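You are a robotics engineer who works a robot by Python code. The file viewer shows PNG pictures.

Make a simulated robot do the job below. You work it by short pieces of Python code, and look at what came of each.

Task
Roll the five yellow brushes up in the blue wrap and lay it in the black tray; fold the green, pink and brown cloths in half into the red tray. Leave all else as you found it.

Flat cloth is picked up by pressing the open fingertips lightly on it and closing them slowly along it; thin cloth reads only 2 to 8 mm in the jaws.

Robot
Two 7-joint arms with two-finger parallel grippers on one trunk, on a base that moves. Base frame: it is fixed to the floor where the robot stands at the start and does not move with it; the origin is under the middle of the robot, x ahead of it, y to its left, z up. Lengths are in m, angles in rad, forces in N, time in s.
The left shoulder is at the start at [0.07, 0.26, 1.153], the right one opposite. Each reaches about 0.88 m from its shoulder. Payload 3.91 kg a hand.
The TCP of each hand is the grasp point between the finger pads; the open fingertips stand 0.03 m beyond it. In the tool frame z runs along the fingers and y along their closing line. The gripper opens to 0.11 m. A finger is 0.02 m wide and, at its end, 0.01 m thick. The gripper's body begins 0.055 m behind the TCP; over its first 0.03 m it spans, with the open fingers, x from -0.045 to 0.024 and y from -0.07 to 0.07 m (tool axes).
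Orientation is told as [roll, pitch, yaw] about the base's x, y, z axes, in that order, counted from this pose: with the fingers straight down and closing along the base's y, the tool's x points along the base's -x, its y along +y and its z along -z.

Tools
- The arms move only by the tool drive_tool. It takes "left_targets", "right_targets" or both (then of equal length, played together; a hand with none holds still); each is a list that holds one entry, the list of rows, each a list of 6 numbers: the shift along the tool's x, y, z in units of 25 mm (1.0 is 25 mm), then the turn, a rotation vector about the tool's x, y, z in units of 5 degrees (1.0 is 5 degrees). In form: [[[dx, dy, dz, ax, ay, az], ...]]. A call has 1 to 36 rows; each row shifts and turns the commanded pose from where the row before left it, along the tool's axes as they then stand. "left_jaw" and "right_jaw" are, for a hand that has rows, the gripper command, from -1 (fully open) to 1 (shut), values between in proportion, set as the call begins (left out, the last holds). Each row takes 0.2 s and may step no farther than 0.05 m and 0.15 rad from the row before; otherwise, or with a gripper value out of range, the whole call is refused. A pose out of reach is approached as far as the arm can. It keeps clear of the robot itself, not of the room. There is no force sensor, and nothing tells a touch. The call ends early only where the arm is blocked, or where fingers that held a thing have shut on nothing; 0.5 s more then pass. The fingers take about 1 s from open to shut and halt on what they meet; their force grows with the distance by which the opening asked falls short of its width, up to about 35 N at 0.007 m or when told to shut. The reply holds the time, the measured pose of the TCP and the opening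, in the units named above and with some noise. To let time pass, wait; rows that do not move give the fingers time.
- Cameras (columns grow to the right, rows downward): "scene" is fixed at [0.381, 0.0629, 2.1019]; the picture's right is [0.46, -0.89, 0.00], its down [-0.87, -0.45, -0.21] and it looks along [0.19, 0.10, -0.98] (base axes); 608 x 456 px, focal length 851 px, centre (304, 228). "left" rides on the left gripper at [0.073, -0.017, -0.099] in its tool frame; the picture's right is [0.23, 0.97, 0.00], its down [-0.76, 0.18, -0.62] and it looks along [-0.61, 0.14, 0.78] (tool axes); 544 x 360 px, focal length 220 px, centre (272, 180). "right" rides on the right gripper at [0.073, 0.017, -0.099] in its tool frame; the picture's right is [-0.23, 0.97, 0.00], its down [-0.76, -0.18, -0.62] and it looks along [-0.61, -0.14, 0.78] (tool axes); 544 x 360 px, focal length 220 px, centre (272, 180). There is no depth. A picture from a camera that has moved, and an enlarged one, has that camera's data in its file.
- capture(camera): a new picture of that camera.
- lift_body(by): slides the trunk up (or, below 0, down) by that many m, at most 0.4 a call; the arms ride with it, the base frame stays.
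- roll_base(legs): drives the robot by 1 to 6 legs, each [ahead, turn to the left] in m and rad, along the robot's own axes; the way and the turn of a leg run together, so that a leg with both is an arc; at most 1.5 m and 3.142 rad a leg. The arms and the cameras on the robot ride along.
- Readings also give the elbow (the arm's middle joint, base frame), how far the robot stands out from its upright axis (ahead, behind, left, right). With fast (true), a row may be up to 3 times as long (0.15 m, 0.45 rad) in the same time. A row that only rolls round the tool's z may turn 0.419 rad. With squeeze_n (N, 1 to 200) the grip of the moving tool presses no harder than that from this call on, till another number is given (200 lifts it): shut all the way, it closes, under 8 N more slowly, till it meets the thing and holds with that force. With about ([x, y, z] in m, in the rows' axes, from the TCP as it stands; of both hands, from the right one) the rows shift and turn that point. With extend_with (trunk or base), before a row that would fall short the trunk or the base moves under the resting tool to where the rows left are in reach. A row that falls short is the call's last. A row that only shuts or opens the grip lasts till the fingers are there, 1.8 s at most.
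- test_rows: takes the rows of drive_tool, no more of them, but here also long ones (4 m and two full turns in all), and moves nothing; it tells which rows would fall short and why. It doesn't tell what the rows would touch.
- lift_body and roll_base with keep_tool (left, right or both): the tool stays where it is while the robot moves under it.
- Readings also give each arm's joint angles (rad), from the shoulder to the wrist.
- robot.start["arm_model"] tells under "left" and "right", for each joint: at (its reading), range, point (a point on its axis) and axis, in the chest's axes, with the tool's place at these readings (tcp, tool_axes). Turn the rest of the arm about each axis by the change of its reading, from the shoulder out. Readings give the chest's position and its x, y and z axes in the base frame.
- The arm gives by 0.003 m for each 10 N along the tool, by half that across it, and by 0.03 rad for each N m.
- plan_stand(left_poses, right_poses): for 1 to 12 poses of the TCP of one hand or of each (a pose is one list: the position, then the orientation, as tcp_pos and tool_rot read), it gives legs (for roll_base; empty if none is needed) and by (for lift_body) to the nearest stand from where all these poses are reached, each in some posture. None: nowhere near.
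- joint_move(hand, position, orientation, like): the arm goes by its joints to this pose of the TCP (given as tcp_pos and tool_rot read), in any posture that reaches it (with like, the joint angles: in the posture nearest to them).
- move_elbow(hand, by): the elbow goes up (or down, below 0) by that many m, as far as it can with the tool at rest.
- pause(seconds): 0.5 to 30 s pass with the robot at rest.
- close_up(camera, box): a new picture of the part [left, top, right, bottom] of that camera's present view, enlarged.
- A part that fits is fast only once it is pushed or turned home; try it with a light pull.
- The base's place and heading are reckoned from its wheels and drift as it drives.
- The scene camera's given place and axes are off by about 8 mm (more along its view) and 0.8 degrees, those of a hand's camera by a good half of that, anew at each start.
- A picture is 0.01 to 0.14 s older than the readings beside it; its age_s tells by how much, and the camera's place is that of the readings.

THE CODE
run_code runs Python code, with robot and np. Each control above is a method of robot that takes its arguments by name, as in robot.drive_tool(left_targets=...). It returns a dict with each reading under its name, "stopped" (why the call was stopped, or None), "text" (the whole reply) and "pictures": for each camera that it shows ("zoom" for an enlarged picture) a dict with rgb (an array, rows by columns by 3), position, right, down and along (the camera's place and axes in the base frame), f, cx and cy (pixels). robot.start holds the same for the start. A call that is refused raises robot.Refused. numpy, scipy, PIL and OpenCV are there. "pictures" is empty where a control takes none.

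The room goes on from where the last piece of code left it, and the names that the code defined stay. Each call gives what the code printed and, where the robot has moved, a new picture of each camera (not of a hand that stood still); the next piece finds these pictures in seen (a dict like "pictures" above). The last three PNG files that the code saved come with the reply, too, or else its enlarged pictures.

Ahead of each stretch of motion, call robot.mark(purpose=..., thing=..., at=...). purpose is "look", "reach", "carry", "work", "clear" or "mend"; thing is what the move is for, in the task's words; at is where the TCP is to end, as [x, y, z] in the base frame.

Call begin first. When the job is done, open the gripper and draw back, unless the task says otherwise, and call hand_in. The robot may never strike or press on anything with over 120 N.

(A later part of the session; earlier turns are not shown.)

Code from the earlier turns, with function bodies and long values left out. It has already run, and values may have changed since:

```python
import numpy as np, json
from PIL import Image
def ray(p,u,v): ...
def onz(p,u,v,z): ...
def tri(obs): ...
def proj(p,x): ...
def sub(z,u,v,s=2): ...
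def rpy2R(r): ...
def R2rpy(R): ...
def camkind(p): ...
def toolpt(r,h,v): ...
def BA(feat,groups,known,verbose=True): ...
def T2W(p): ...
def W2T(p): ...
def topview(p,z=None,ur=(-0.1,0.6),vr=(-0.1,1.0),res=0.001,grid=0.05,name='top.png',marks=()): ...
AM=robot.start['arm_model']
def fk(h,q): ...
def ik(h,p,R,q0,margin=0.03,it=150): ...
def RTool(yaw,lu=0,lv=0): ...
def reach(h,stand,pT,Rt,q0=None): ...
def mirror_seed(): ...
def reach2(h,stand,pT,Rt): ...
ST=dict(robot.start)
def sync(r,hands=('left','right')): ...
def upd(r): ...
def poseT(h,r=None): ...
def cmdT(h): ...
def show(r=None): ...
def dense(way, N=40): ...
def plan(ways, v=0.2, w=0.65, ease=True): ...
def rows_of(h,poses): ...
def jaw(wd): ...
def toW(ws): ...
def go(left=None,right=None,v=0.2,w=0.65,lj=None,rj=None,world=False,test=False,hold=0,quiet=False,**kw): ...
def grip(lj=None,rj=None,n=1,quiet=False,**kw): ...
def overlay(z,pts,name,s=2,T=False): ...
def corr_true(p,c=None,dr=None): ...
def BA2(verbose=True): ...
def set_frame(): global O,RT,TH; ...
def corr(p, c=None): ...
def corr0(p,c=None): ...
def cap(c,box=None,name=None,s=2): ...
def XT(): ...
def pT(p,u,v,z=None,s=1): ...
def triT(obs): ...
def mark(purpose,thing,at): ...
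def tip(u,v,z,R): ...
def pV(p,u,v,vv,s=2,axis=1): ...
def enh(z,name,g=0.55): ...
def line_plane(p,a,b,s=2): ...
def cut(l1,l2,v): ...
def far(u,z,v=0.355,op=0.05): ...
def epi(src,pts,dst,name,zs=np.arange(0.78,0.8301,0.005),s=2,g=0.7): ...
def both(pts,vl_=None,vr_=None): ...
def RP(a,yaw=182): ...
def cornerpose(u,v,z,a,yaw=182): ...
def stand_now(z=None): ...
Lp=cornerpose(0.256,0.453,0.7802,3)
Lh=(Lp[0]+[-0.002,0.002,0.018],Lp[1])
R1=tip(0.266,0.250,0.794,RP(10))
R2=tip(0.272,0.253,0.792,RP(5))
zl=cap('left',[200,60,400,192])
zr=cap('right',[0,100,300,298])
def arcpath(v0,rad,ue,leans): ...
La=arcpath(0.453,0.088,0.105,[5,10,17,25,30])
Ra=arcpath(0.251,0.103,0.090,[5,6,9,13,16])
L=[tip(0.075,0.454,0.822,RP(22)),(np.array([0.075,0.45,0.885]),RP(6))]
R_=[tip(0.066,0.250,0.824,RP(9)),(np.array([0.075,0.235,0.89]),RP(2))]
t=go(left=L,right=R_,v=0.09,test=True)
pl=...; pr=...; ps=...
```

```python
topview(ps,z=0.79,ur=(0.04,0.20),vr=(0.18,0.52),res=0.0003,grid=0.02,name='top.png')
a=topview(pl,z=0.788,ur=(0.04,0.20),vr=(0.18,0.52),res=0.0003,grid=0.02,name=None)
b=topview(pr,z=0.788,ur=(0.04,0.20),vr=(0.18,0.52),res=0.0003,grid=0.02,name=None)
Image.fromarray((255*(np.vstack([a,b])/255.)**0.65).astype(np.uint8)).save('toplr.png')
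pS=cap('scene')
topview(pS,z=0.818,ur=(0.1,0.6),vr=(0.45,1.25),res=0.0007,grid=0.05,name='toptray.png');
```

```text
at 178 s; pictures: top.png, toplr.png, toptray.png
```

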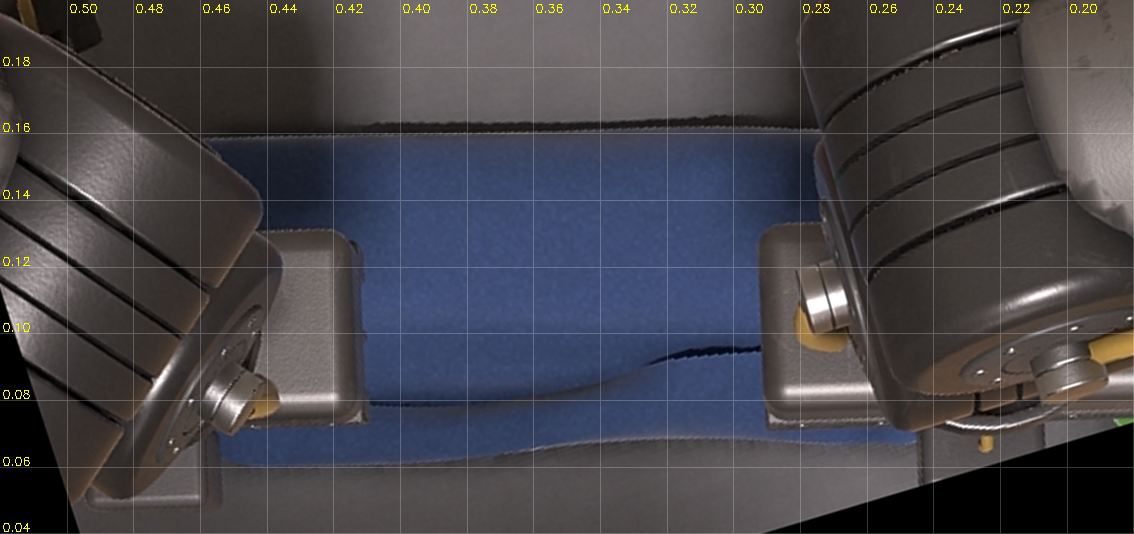

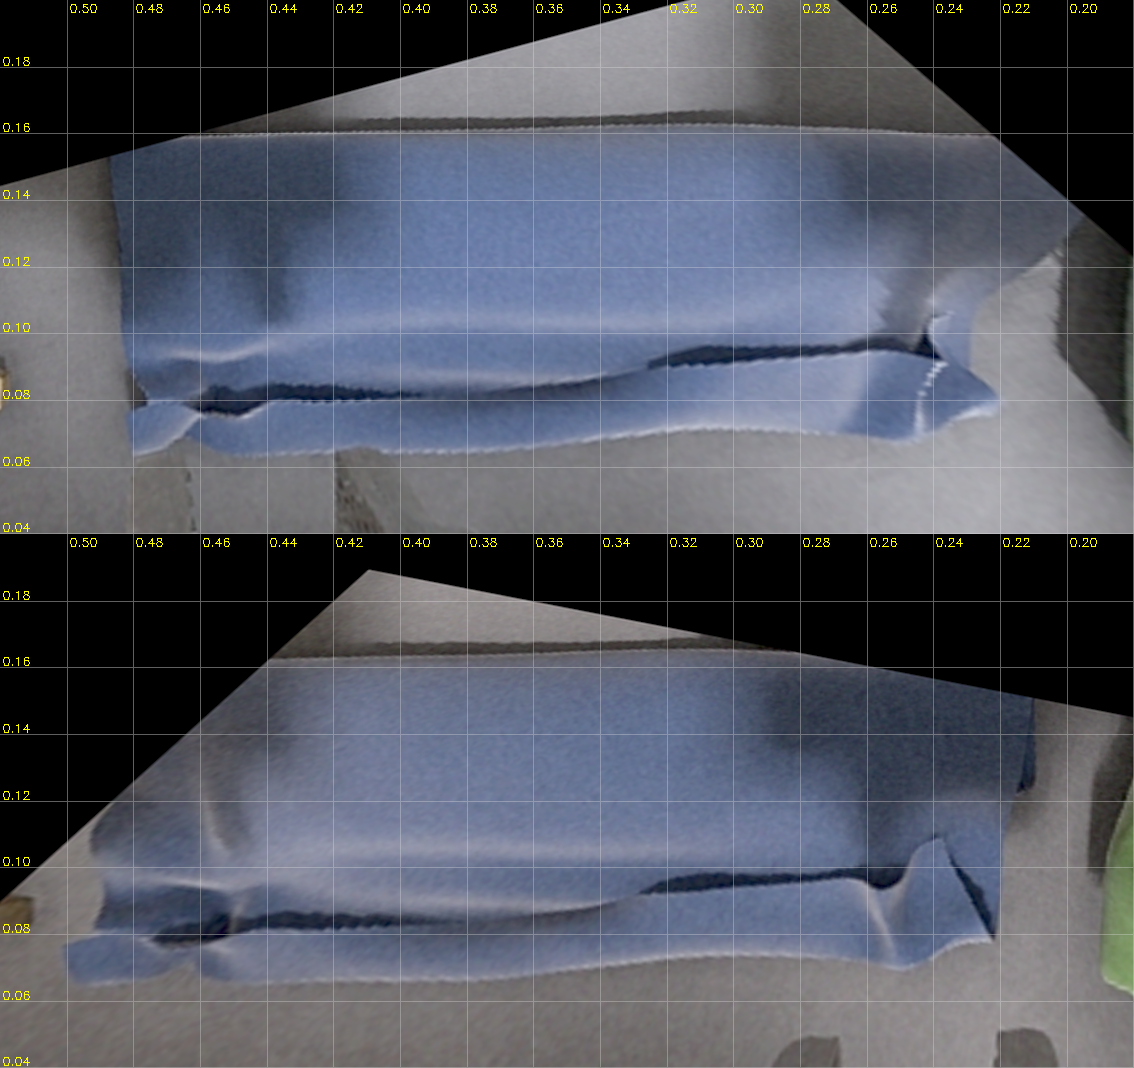

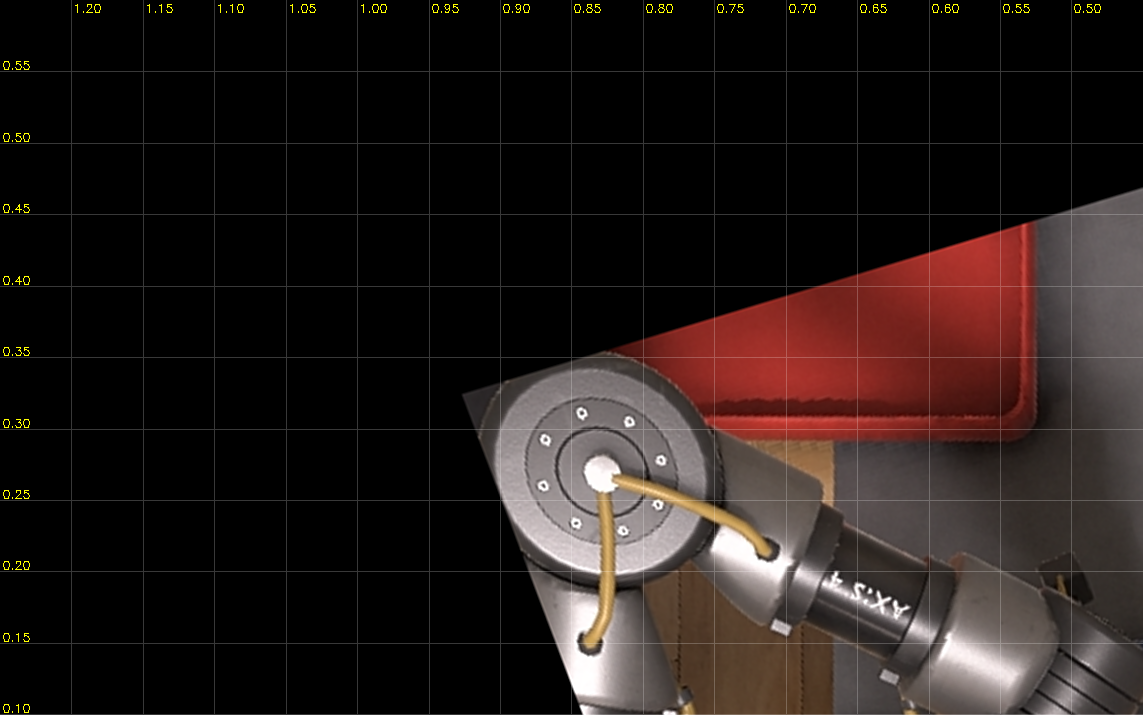

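```python
print([ (np.round(j,2)) for j in AM['left']['range']] if 'range' in AM['left'] else AM['left'].keys())
st=stand_now(); print(st)
qL=np.array(ST['left joint angles']) if 'left joint angles' in ST else None
print([k for k in ST.keys()])
for yaw in (90,-90):
    q0=np.array([1.9,-0.1,-1.95,2.11,-1.12,0,0.62+(1.57 if yaw==90 else -1.57)])
    for p,l in [((0.135,0.358,0.812),0),((0.135,0.358,0.93),0),((0.17,0.7,0.94),5),((0.25,0.95,0.94),10),((0.385,1.035,0.92),15),((0.385,1.035,0.92),22),((0.35,1.035,0.87),15),((0.31,1.035,0.82),10),((0.31,1.035,0.82),15),((0.31,1.035,0.82),20)]:
        q,e,el=reach2('left',st,p,RTool(yaw,l))
        print(yaw,p,l,'err %.3f'%e,np.round(q,2),'elbow',np.round(el,2))
```

```text
[array([-1.15,  2.97]), array([-0.4 ,  2.57]), array([-2.57,  2.57]), array([0.03, 2.51]), array([-1.47,  1.47]), array([-2.01,  2.01]), array([-3.,  3.])]
(np.float64(-0.30054489483587044), np.float64(0.44144963720707514), np.float64(0.019654320828879922), np.float64(1.1531))
['stopped', 'text', 'clock', 'left_tcp_pos', 'left_tool_rot', 'left_gripper_width', 'left_joint angles', 'left_elbow', 'right_tcp_pos', 'right_tool_rot', 'right_gripper_width', 'right_joint angles', 'right_elbow', 'trunk travel left (down, up)', 'robot x, y, heading', 'stands out', 'chest position', 'chest axes', 'pictures', 'arm_model', "right joints allow a turn about the tool's z of", 'stopped in leg 2', "left joints allow a turn about the tool's z of"]
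90 (0.135, 0.358, 0.812) 0 err 0.000 [ 1.71 -0.29 -2.06  1.52 -1.04  0.16 -1.33] elbow [0.12 0.57 1.19]
90 (0.135, 0.358, 0.93) 0 err 0.000 [ 1.95 -0.24 -1.91  1.61 -1.13  0.35 -1.28] elbow [0.11 0.58 1.28]
90 (0.17, 0.7, 0.94) 5 err 0.000 [ 2.01  0.65 -2.03  2.13 -1.22  0.11 -1.71] elbow [0.06 0.91 1.27]
90 (0.25, 0.95, 0.94) 10 err 0.000 [ 2.1   0.98 -2.29  1.55 -1.15  0.2  -2.6 ] elbow [-0.02  1.    1.25]
90 (0.385, 1.035, 0.92) 15 err 0.000 [ 1.75  0.6  -2.54  0.51 -0.84  0.78 -2.88] elbow [0.09 0.9  1.19]
90 (0.385, 1.035, 0.92) 22 err 0.000 [ 1.85  0.74 -2.48  0.83 -0.71  0.53 -2.78] elbow [0.06 0.94 1.21]
90 (0.35, 1.035, 0.87) 15 err 0.000 [ 1.8   0.76 -2.5   0.87 -0.74  0.53 -2.78] elbow [0.06 0.95 1.19]
90 (0.31, 1.035, 0.82) 10 err 0.000 [ 1.74  0.8  -2.49  0.96 -0.74  0.48 -2.77] elbow [0.05 0.96 1.18]
90 (0.31, 1.035, 0.82) 15 err 0.000 [ 1.76  0.88 -2.43  1.06 -0.7   0.35 -2.77] elbow [0.03 0.98 1.18]
90 (0.31, 1.035, 0.82) 20 err 0.000 [ 1.76  0.95 -2.38  1.15 -0.64  0.25 -2.78] elbow [0.01 1.   1.18]
-90 (0.135, 0.358, 0.812) 0 err 0.000 [ 1.48 -0.22 -1.73  1.43 -1.42 -0.07  1.65] elbow [0.13 0.59 1.12]
-90 (0.135, 0.358, 0.93) 0 err 0.000 [ 1.77 -0.21 -1.68  1.55 -1.42  0.2   1.76] elbow [0.13 0.59 1.22]
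-90 (0.17, 0.7, 0.94) 5 err 0.000 [ 1.83  0.7  -1.76  2.12 -1.44  0.08  1.41] elbow [0.07 0.92 1.23]
-90 (0.25, 0.95, 0.94) 10 err 0.000 [ 1.83  1.05 -1.81  1.5  -1.41  0.05  0.44] elbow [-0.02  1.02  1.2 ]
-90 (0.385, 1.035, 0.92) 15 err 0.000 [ 1.67  0.54 -2.46  0.31 -0.97  0.83  0.1 ] elbow [0.1  0.88 1.16]
-90 (0.385, 1.035, 0.92) 22 err 0.000 [ 1.68  0.75 -1.9   0.58 -1.1   0.3  -0.06] elbow [0.07 0.94 1.17]
-90 (0.35, 1.035, 0.87) 15 err 0.000 [ 1.61  0.78 -1.92  0.65 -1.12  0.3  -0.04] elbow [0.06 0.95 1.16]
-90 (0.31, 1.035, 0.82) 10 err 0.000 [ 1.54  0.85 -1.92  0.79 -1.11  0.25  0.02] elbow [0.04 0.97 1.14]
-90 (0.31, 1.035, 0.82) 15 err 0.000 [ 1.53  0.94 -1.86  0.95 -1.03  0.15  0.08] elbow [0.02 0.99 1.13]
-90 (0.31, 1.035, 0.82) 20 err 0.000 [ 1.51  1.02 -1.82  1.07 -0.94  0.08  0.11] elbow [-0.01  1.01  1.13]
at 178 s; pictures: none, as the robot has not moved
```

```python
RG=RTool(91)
L=[(np.array([0.11,0.43,0.885]),RTool(140,2)),(np.array([0.135,0.358,0.848]),RG)]
R_=[(np.array([0.09,0.145,0.93]),RP(5)),(np.array([0.11,0.11,0.94]),RP(8))]
print(reach2('right',stand_now(),R_[-1][0],R_[-1][1]))
t=go(left=L,right=R_,v=0.2,test=True)
if 'every row' in t['text']:
    mark('reach','the roll of brushes in the blue wrap',[0.135,0.358,0.812])
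    r=go(left=L,right=R_,v=0.2,lj=0.068,rj=0.04)
    pl=cap('left'); pr=cap('right')
    enh(pl,'l',0.7); enh(pr,'r',0.7)
    a=topview(pl,z=0.788,ur=(0.04,0.20),vr=(0.24,0.52),res=0.0003,grid=0.02,name=None)
    Image.fromarray((255*(a/255.)**0.65).astype(np.uint8)).save('topl.png')
    print(W2T(ST['left_elbow']),W2T(ST['right_elbow']))
```

```text
(array([ 1.9012,  0.9655, -1.8037,  2.3831, -1.4361,  0.0209, -0.1988]), np.float64(0.0), array([-0.0011, -0.1129,  1.2242]))
14 rows: every row is in reach
t 181.3 stopped None chest z 1.1535
  left T [0.1356 0.3583 0.8488] rpy [ 0.1 -0.1 90.7] w 0.0682 err mm [0.6 0.3 0.8] 0.4 deg q [ 1.82 -0.29 -2.06  1.56 -1.01  0.24 -1.27]
  right T [0.1084 0.1086 0.94  ] rpy [  -0.2    7.7 -178.1] w 0.04 err mm [-1.6 -1.4  0. ] 0.4 deg q [ 2.09  0.94 -2.08  2.38 -1.27  0.02 -0.21]
[0.117  0.569  1.2259] [-0.0077 -0.1067  1.262 ]
at 181 s; pictures: scene, right, left, l.png, r.png, topl.png
```

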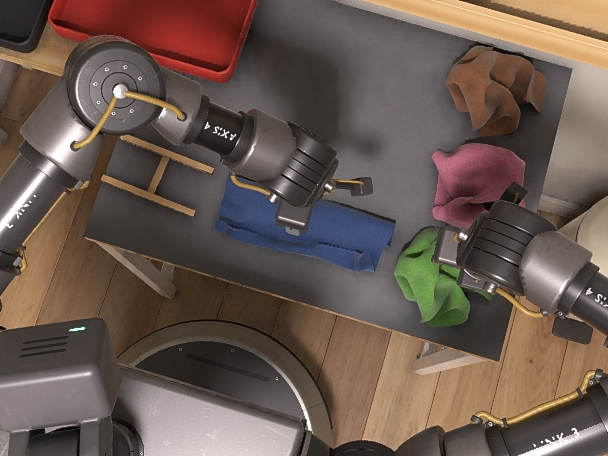

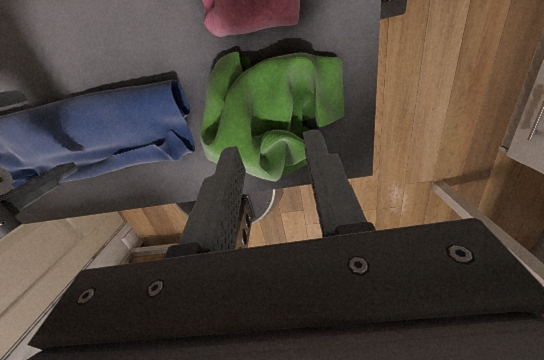

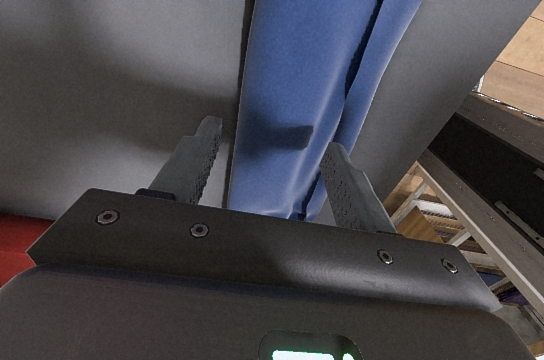

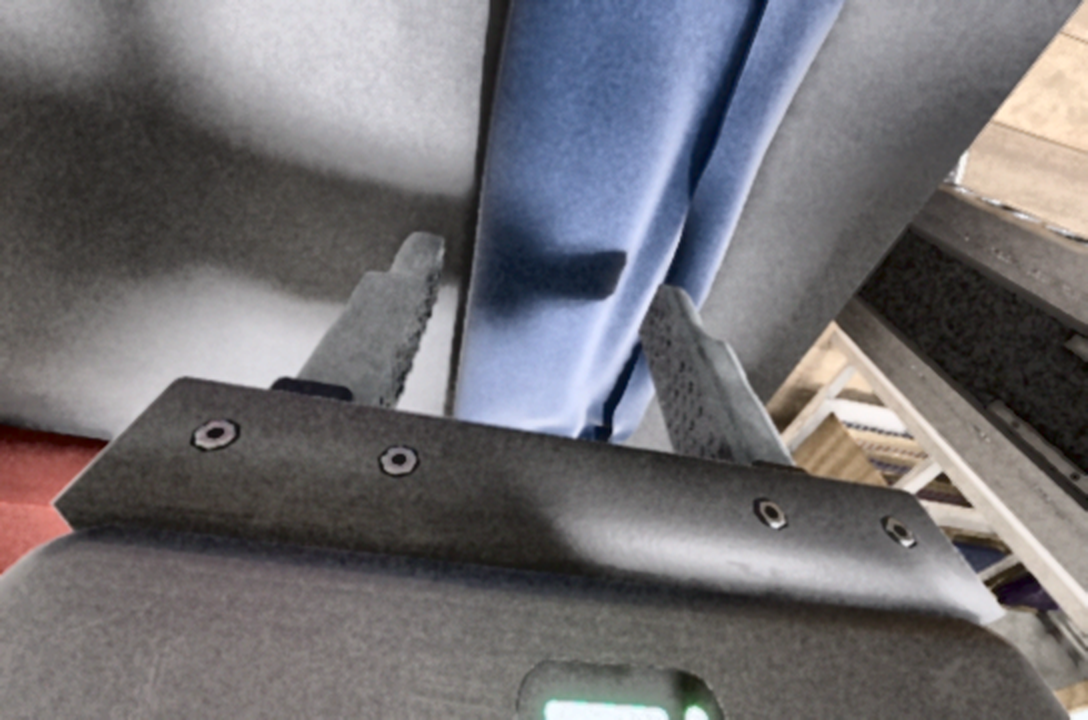

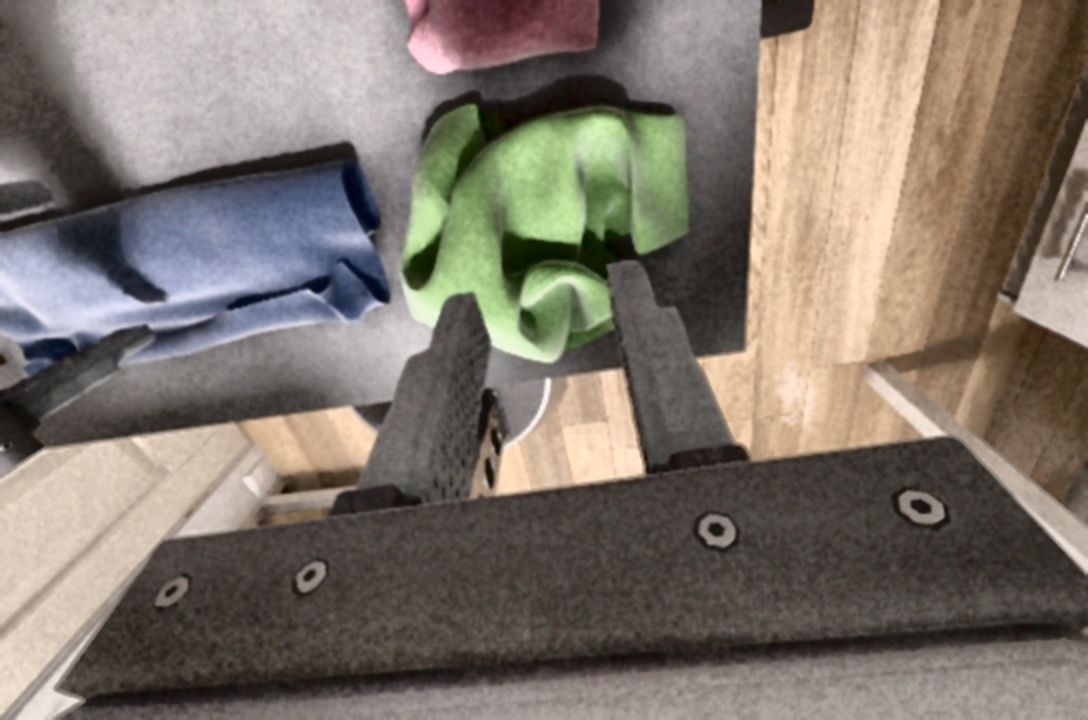

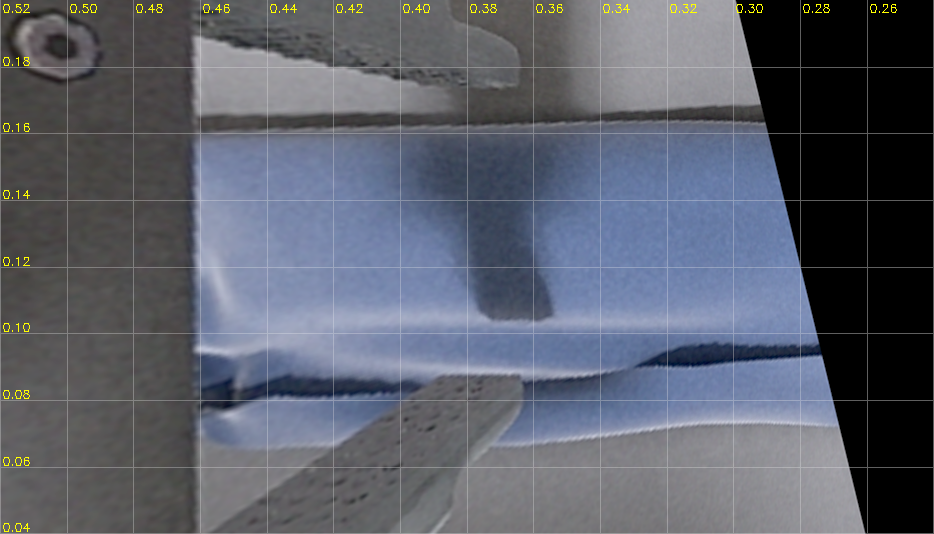

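```python
r=go(left=[(np.array([0.136,0.358,0.8118]),RG)],v=0.06)
r=grip(lj=0,n=8,squeeze_n=10)
ps=cap('scene',[210,140,430,300]); pl=cap('left'); zr=cap('right',[0,50,220,196])
enh(ps,'s',0.8); enh(pl,'l',0.7); enh(zr,'zr',0.7)
```

```text
t 182.6 stopped None chest z 1.1538
  left T [0.1358 0.3579 0.812 ] rpy [ 0.1 -0.1 90.8] w 0.0682 err mm [-0.2 -0.1  0.2] 0.3 deg q [ 1.71 -0.29 -2.07  1.51 -1.04  0.17 -1.32]
  right T [0.1083 0.1085 0.9398] rpy [  -0.2    7.7 -178.1] w 0.04 err mm [-1.7 -1.5 -0.2] 0.4 deg q [ 2.08  0.94 -2.08  2.38 -1.27  0.01 -0.21]
t 186.2 stopped None chest z 1.1538
  left T [0.136  0.3584 0.812 ] rpy [ 0.4 -0.2 90.9] w 0.044 err mm [0.  0.4 0.2] 0.4 deg q [ 1.71 -0.29 -2.07  1.5  -1.04  0.18 -1.32]
  right T [0.1083 0.1086 0.9399] rpy [  -0.2    7.7 -178.1] w 0.04 err mm [-1.7 -1.4 -0.1] 0.4 deg q [ 2.08  0.94 -2.08  2.38 -1.27  0.02 -0.21]
at 186 s; pictures: scene, left, s.png, l.png, zr.png
```

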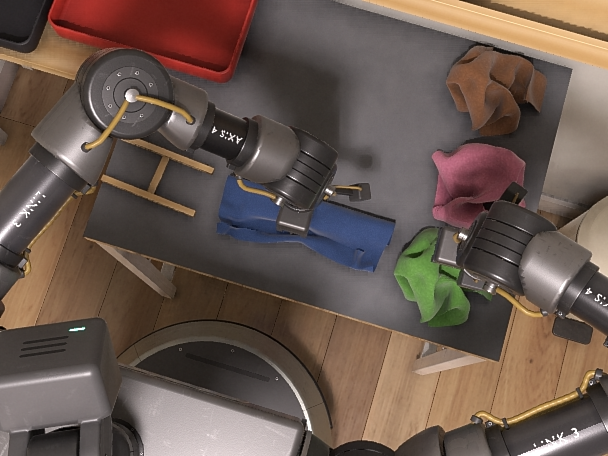

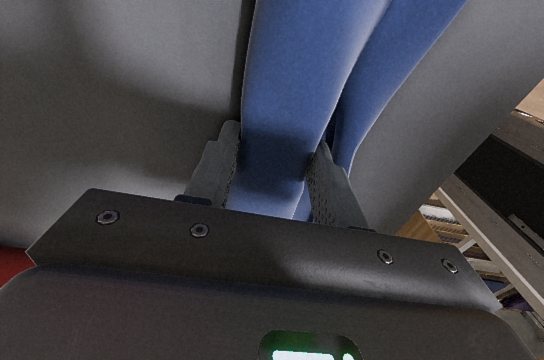

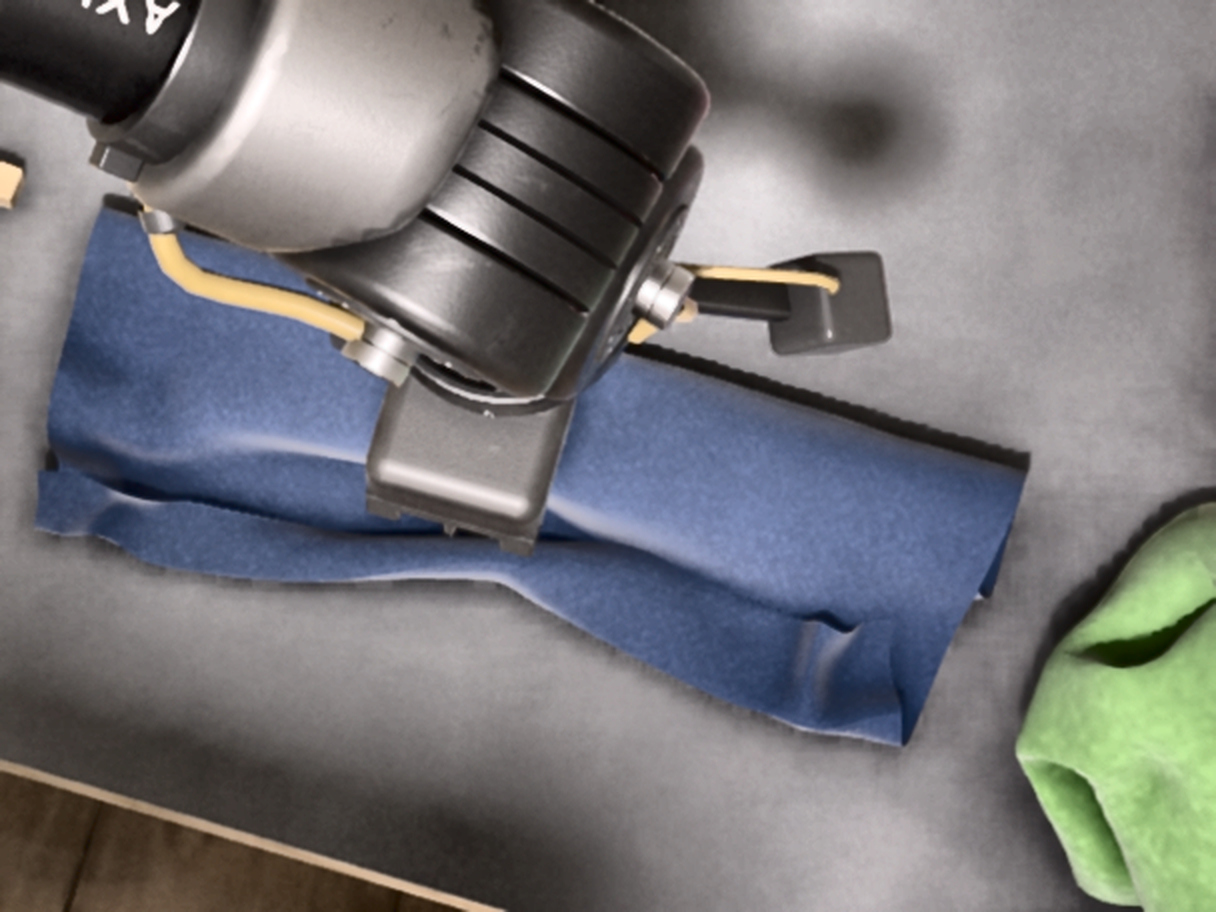

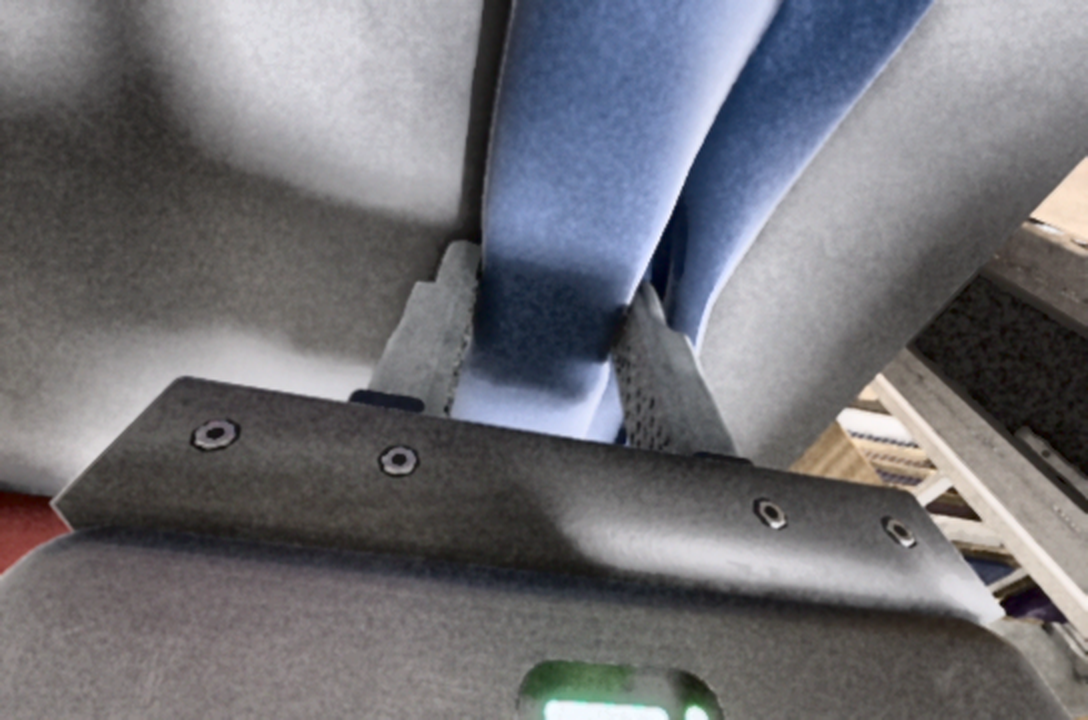

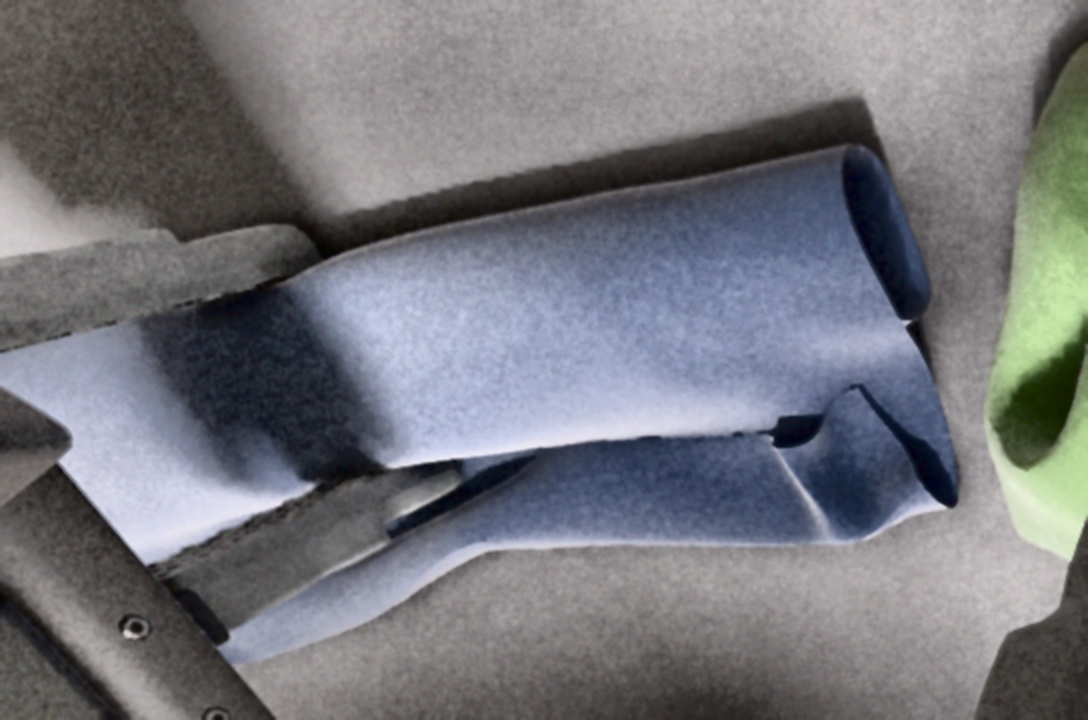

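```python
mark('carry','the roll of brushes to the black tray',[0.31,1.035,0.82])
r=go(left=[(np.array([0.136,0.358,0.85]),RG),(np.array([0.14,0.375,0.92]),RTool(91,3))],v=[0.07,0.12])
ps=cap('scene',[170,120,430,300]); pl=cap('left'); pr=cap('right')
enh(ps,'s',0.8); enh(pl,'l',0.7); enh(pr,'r',0.7)
```

```text
STOPPED stopped in row 5 (left hand): the held thing left the tool; the commanded pose is now the measured one clock: 187.5
left_tcp_pos: [0.6474, 0.1987, 0.8668]
left_tool_rot: [-0.012, 0.0, 1.782]
left_gripper_width: 0.0318
left_joint angles: [1.819, -0.255, -1.984, 1.588, -1.093, 0.22, -1.278]
left_elbow: [0.59, 0.409, 1.23]
right_tcp_pos: [0.6684, -0.0561, 0.9401]
right_tool_rot: [-0.002, 0.134, -2.915]
right_gripper_width: 0.04
right_joint angles: [2.084, 0.935, -2.075, 2.382, -1.271, 0.016, -0.208]
right_elbow: [0.597, -0.289, 1.262]
left joints allow a turn about the tool's z of: [1.92, -4.363]
trunk travel left (down, up): [-0.664, 0.276]
robot x, y, heading: [0.2025, 0.1962, 0.193]
stands out: [0.49, 0.28, 0.33, 0.62]
chest position: [0.2032, 0.1922, 1.1538]
chest axes: [[0.9809, 0.1943, 0.0001], [-0.1943, 0.9809, -0.0002], [-0.0001, 0.0002, 1.0]]
stopped in row 5 (left hand): the held thing left the tool; the commanded pose is now the measured one
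t 187.5 stopped stopped in row 5 (left hand): the held thing left the tool; the commanded pose is now the measured one chest z 1.1538
  left T [0.1363 0.3632 0.8668] rpy [-0.7  0.  91.1] w 0.0318 err mm [ -3.7 -11.8 -53.2] 2.3 deg q [ 1.82 -0.26 -1.98  1.59 -1.09  0.22 -1.28]
  right T [0.1082 0.109  0.9401] rpy [  -0.1    7.7 -178.1] w 0.04 err mm [-1.8 -1.   0.1] 0.3 deg q [ 2.08  0.94 -2.08  2.38 -1.27  0.02 -0.21]
at 188 s; pictures: scene, left, s.png, l.png, r.png
```

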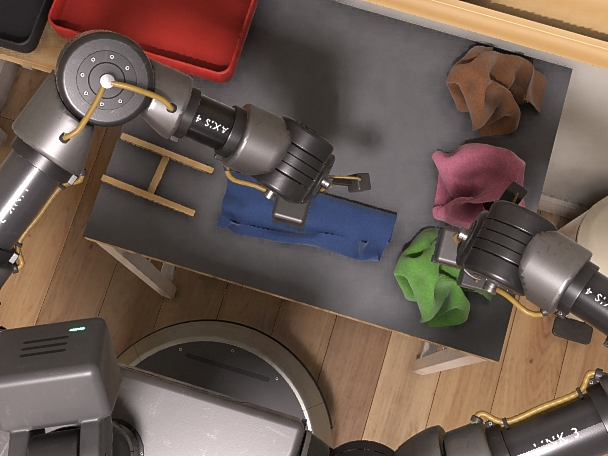

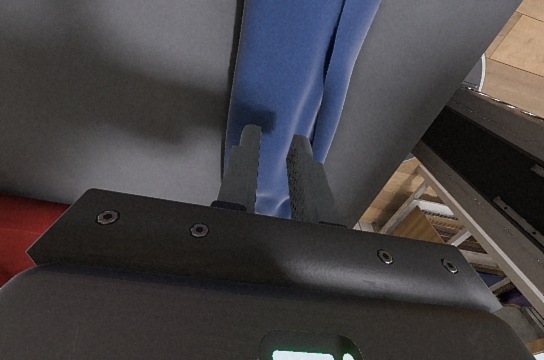

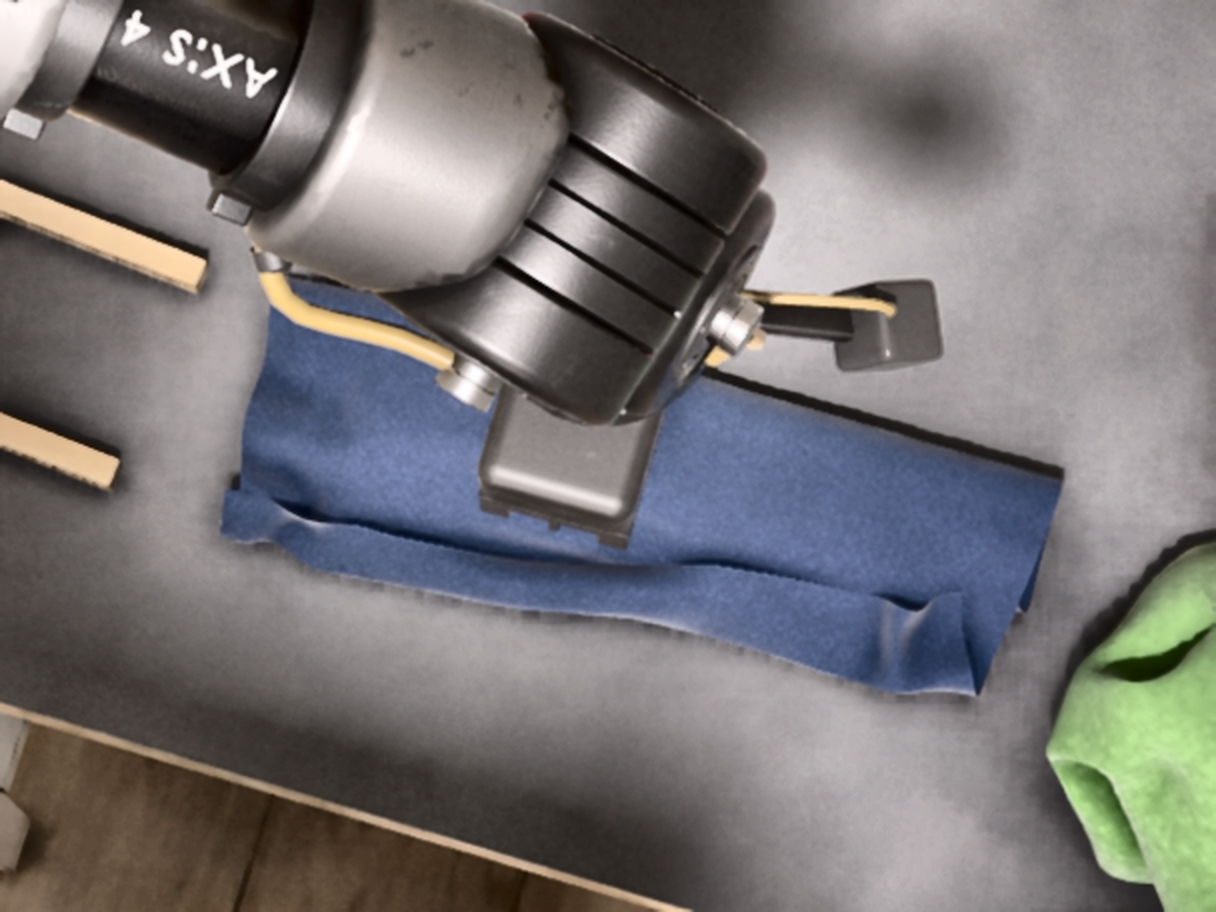

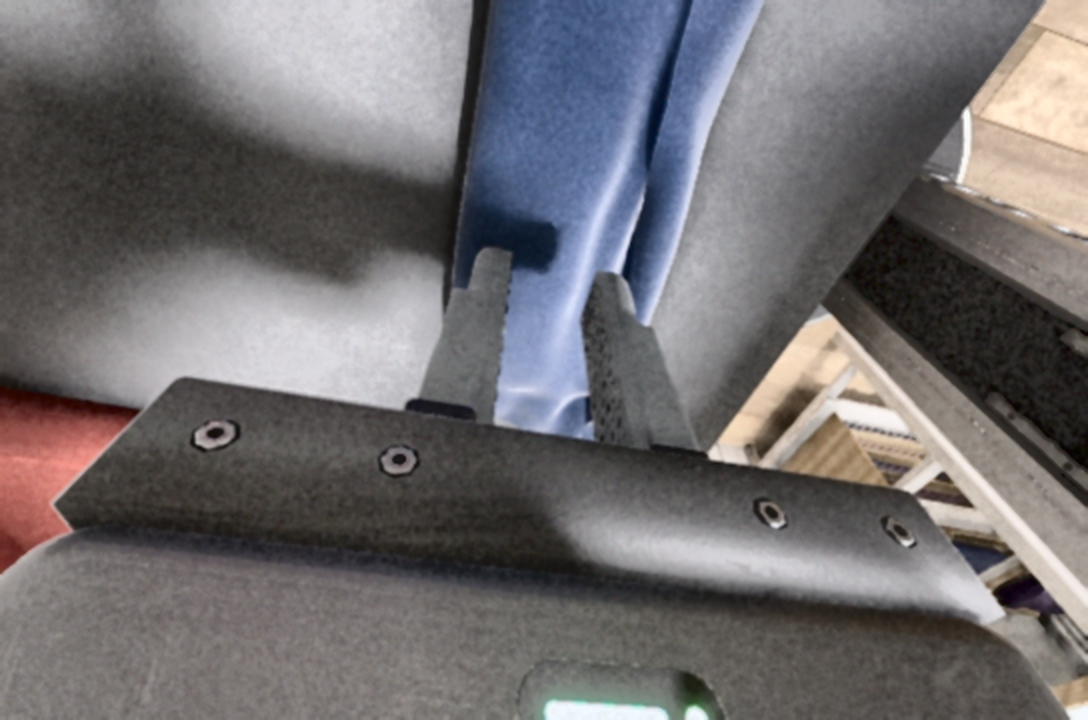

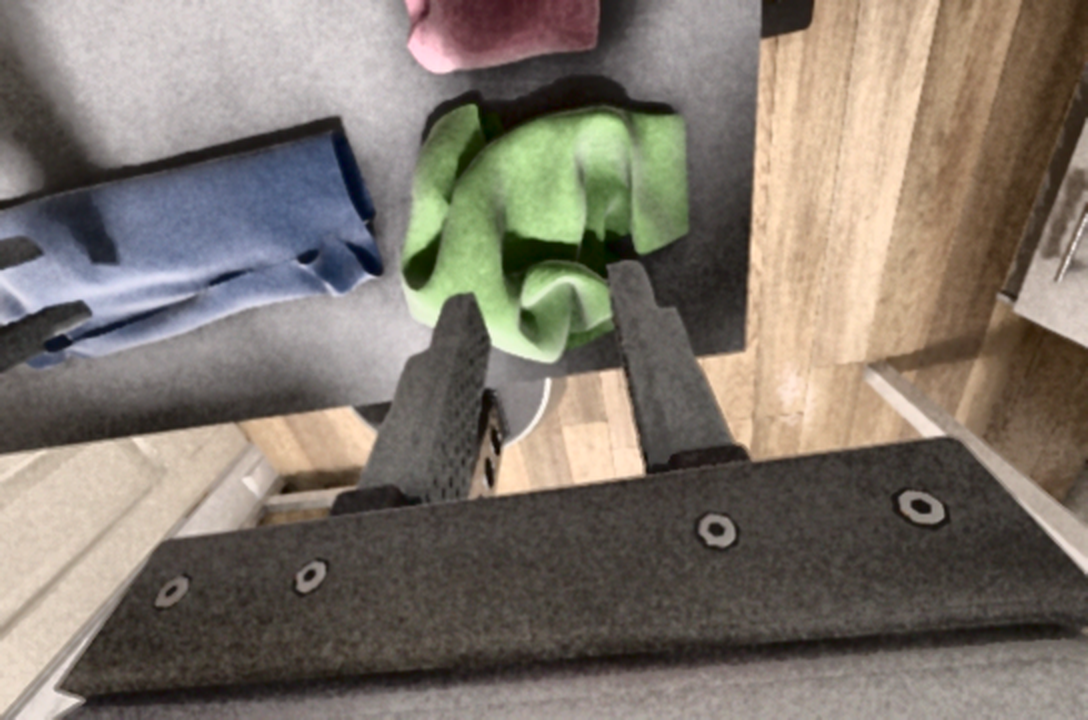

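```python
a=topview(pl,z=0.788,ur=(0.04,0.20),vr=(0.18,0.52),res=0.0003,grid=0.02,name=None)
b=topview(ps,z=0.788,ur=(0.04,0.20),vr=(0.18,0.52),res=0.0003,grid=0.02,name=None)
Image.fromarray((255*(np.vstack([a,b])/255.)**0.65).astype(np.uint8)).save('toplr.png')
zr=cap('right',[100,45,210,160]); enh(zr,'zr',0.5)
zl=cap('left',[180,80,380,212]); enh(zl,'zl',0.7)
print(cmdT('left'))
```

```text
(array([0.1363, 0.3632, 0.8668]), array([[ 0.0185, -0.9998,  0.012 ],
       [-0.9998, -0.0185,  0.0002],
       [ 0.    , -0.012 , -0.9999]]))
at 189 s; pictures: toplr.png, zr.png, zl.png
```

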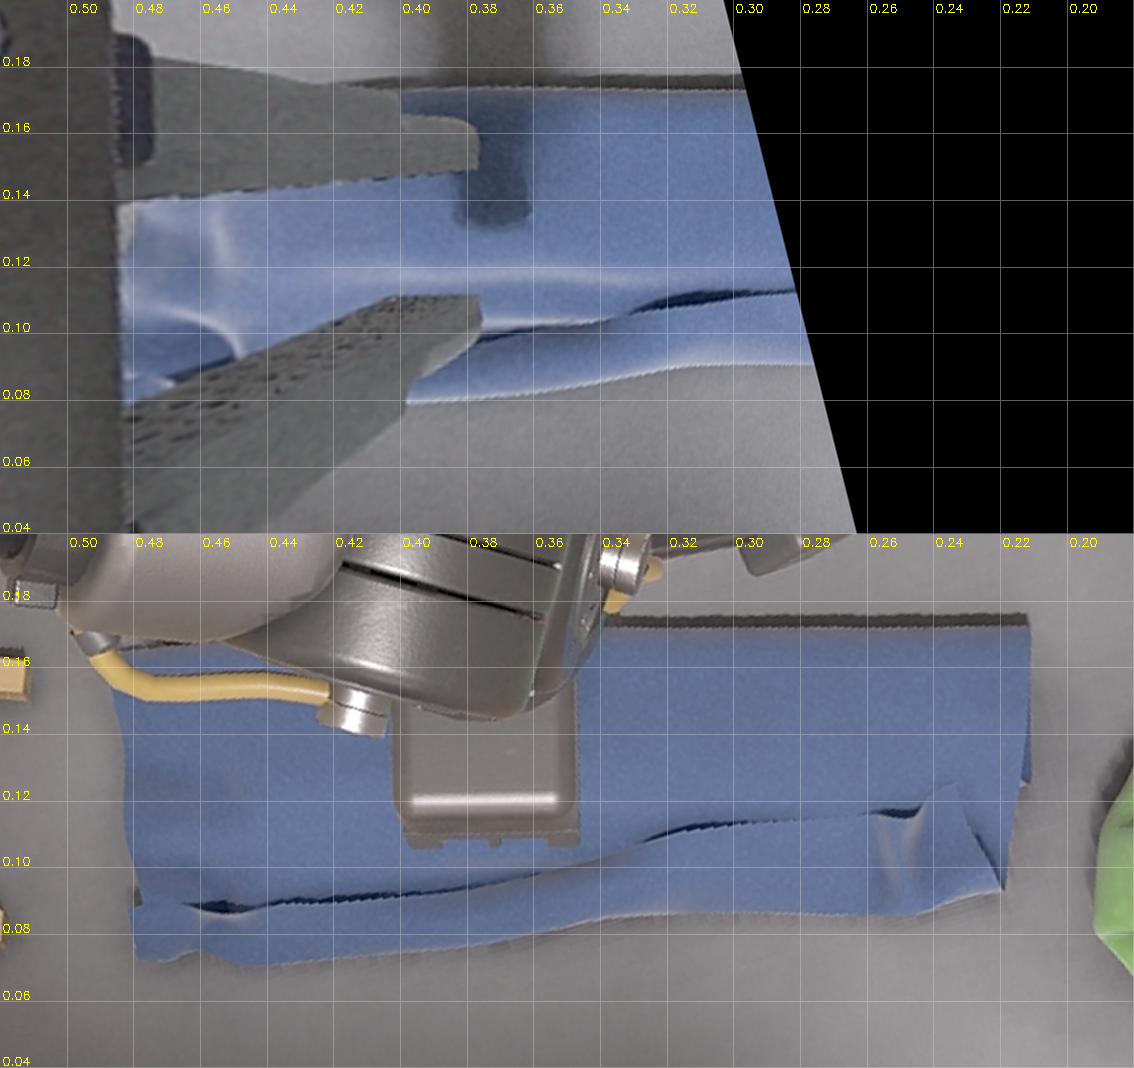

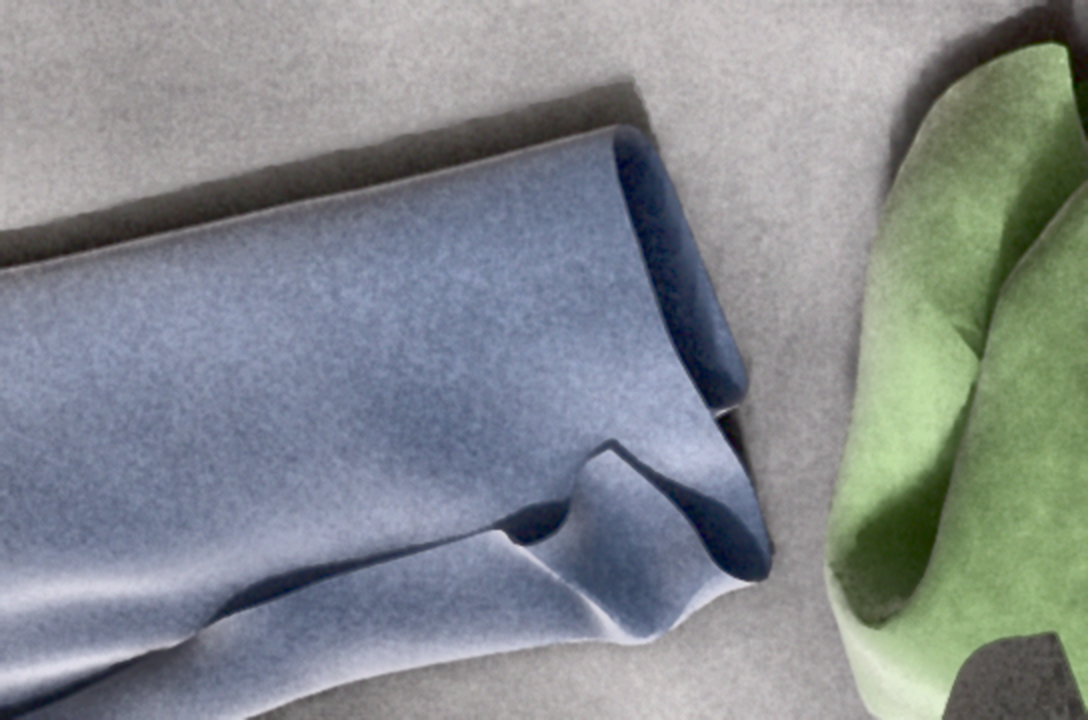

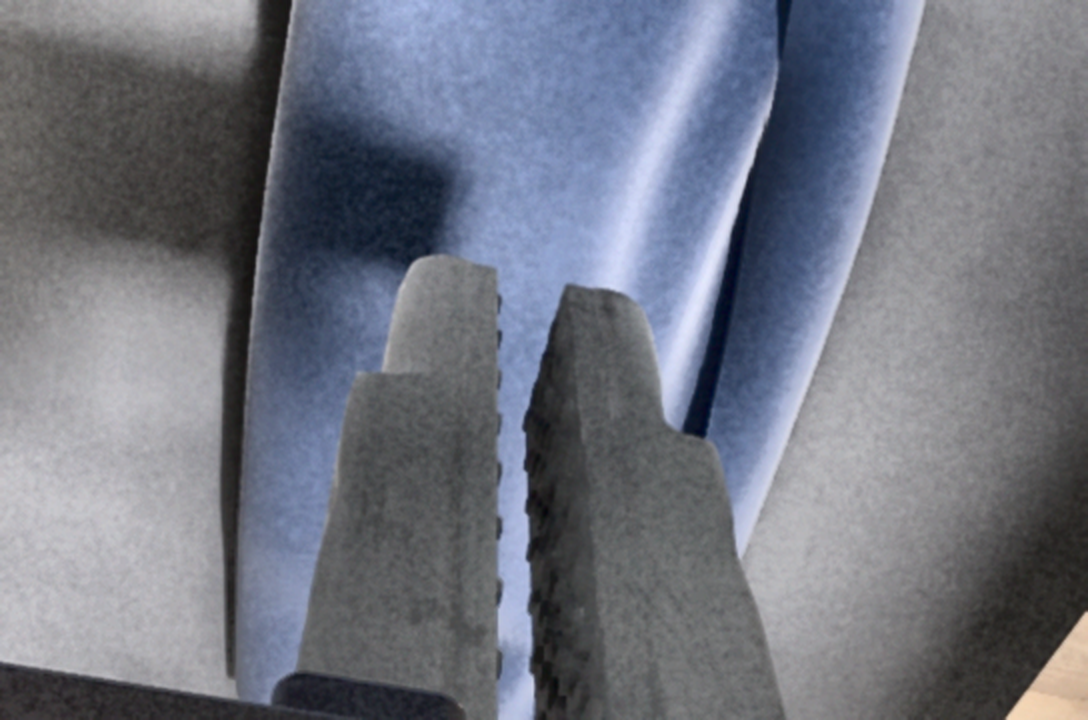

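```python
mark('mend','the roll of brushes: grip it again, deeper and firmer',[0.146,0.364,0.8102])
RG=RTool(89.5)
r=go(left=[(np.array([0.146,0.364,0.845]),RG),(np.array([0.146,0.364,0.8102]),RG)],v=[0.03,0.05],lj=0.07,squeeze_n=200)
r=grip(lj=0,n=6,squeeze_n=28)
ps=cap('scene',[210,140,430,300]); pl=cap('left'); zr=cap('right',[0,50,220,196])
enh(ps,'s',0.8); enh(pl,'l',0.7); enh(zr,'zr',0.7)
```

```text
t 191.3 stopped None chest z 1.1539
  left T [0.146  0.3637 0.8111] rpy [-0.1  0.  89.7] w 0.0702 err mm [ 0.  -0.3  0.9] 0.3 deg q [ 1.71 -0.28 -2.08  1.49 -1.04  0.17 -1.37]
  right T [0.1081 0.1087 0.9401] rpy [  -0.2    7.7 -178.1] w 0.04 err mm [-1.9 -1.3  0.1] 0.4 deg q [ 2.08  0.94 -2.08  2.38 -1.27  0.01 -0.21]
t 194.1 stopped None chest z 1.1538
  left T [0.1449 0.3635 0.8108] rpy [ 0.2 -0.2 89.5] w 0.0416 err mm [-1.1 -0.5  0.6] 0.3 deg q [ 1.71 -0.28 -2.08  1.48 -1.04  0.18 -1.37]
  right T [0.1082 0.1087 0.9401] rpy [  -0.2    7.7 -178.1] w 0.04 err mm [-1.8 -1.3  0.1] 0.4 deg q [ 2.08  0.94 -2.08  2.38 -1.27  0.02 -0.21]
at 195 s; pictures: scene, left, s.png, l.png, zr.png
```

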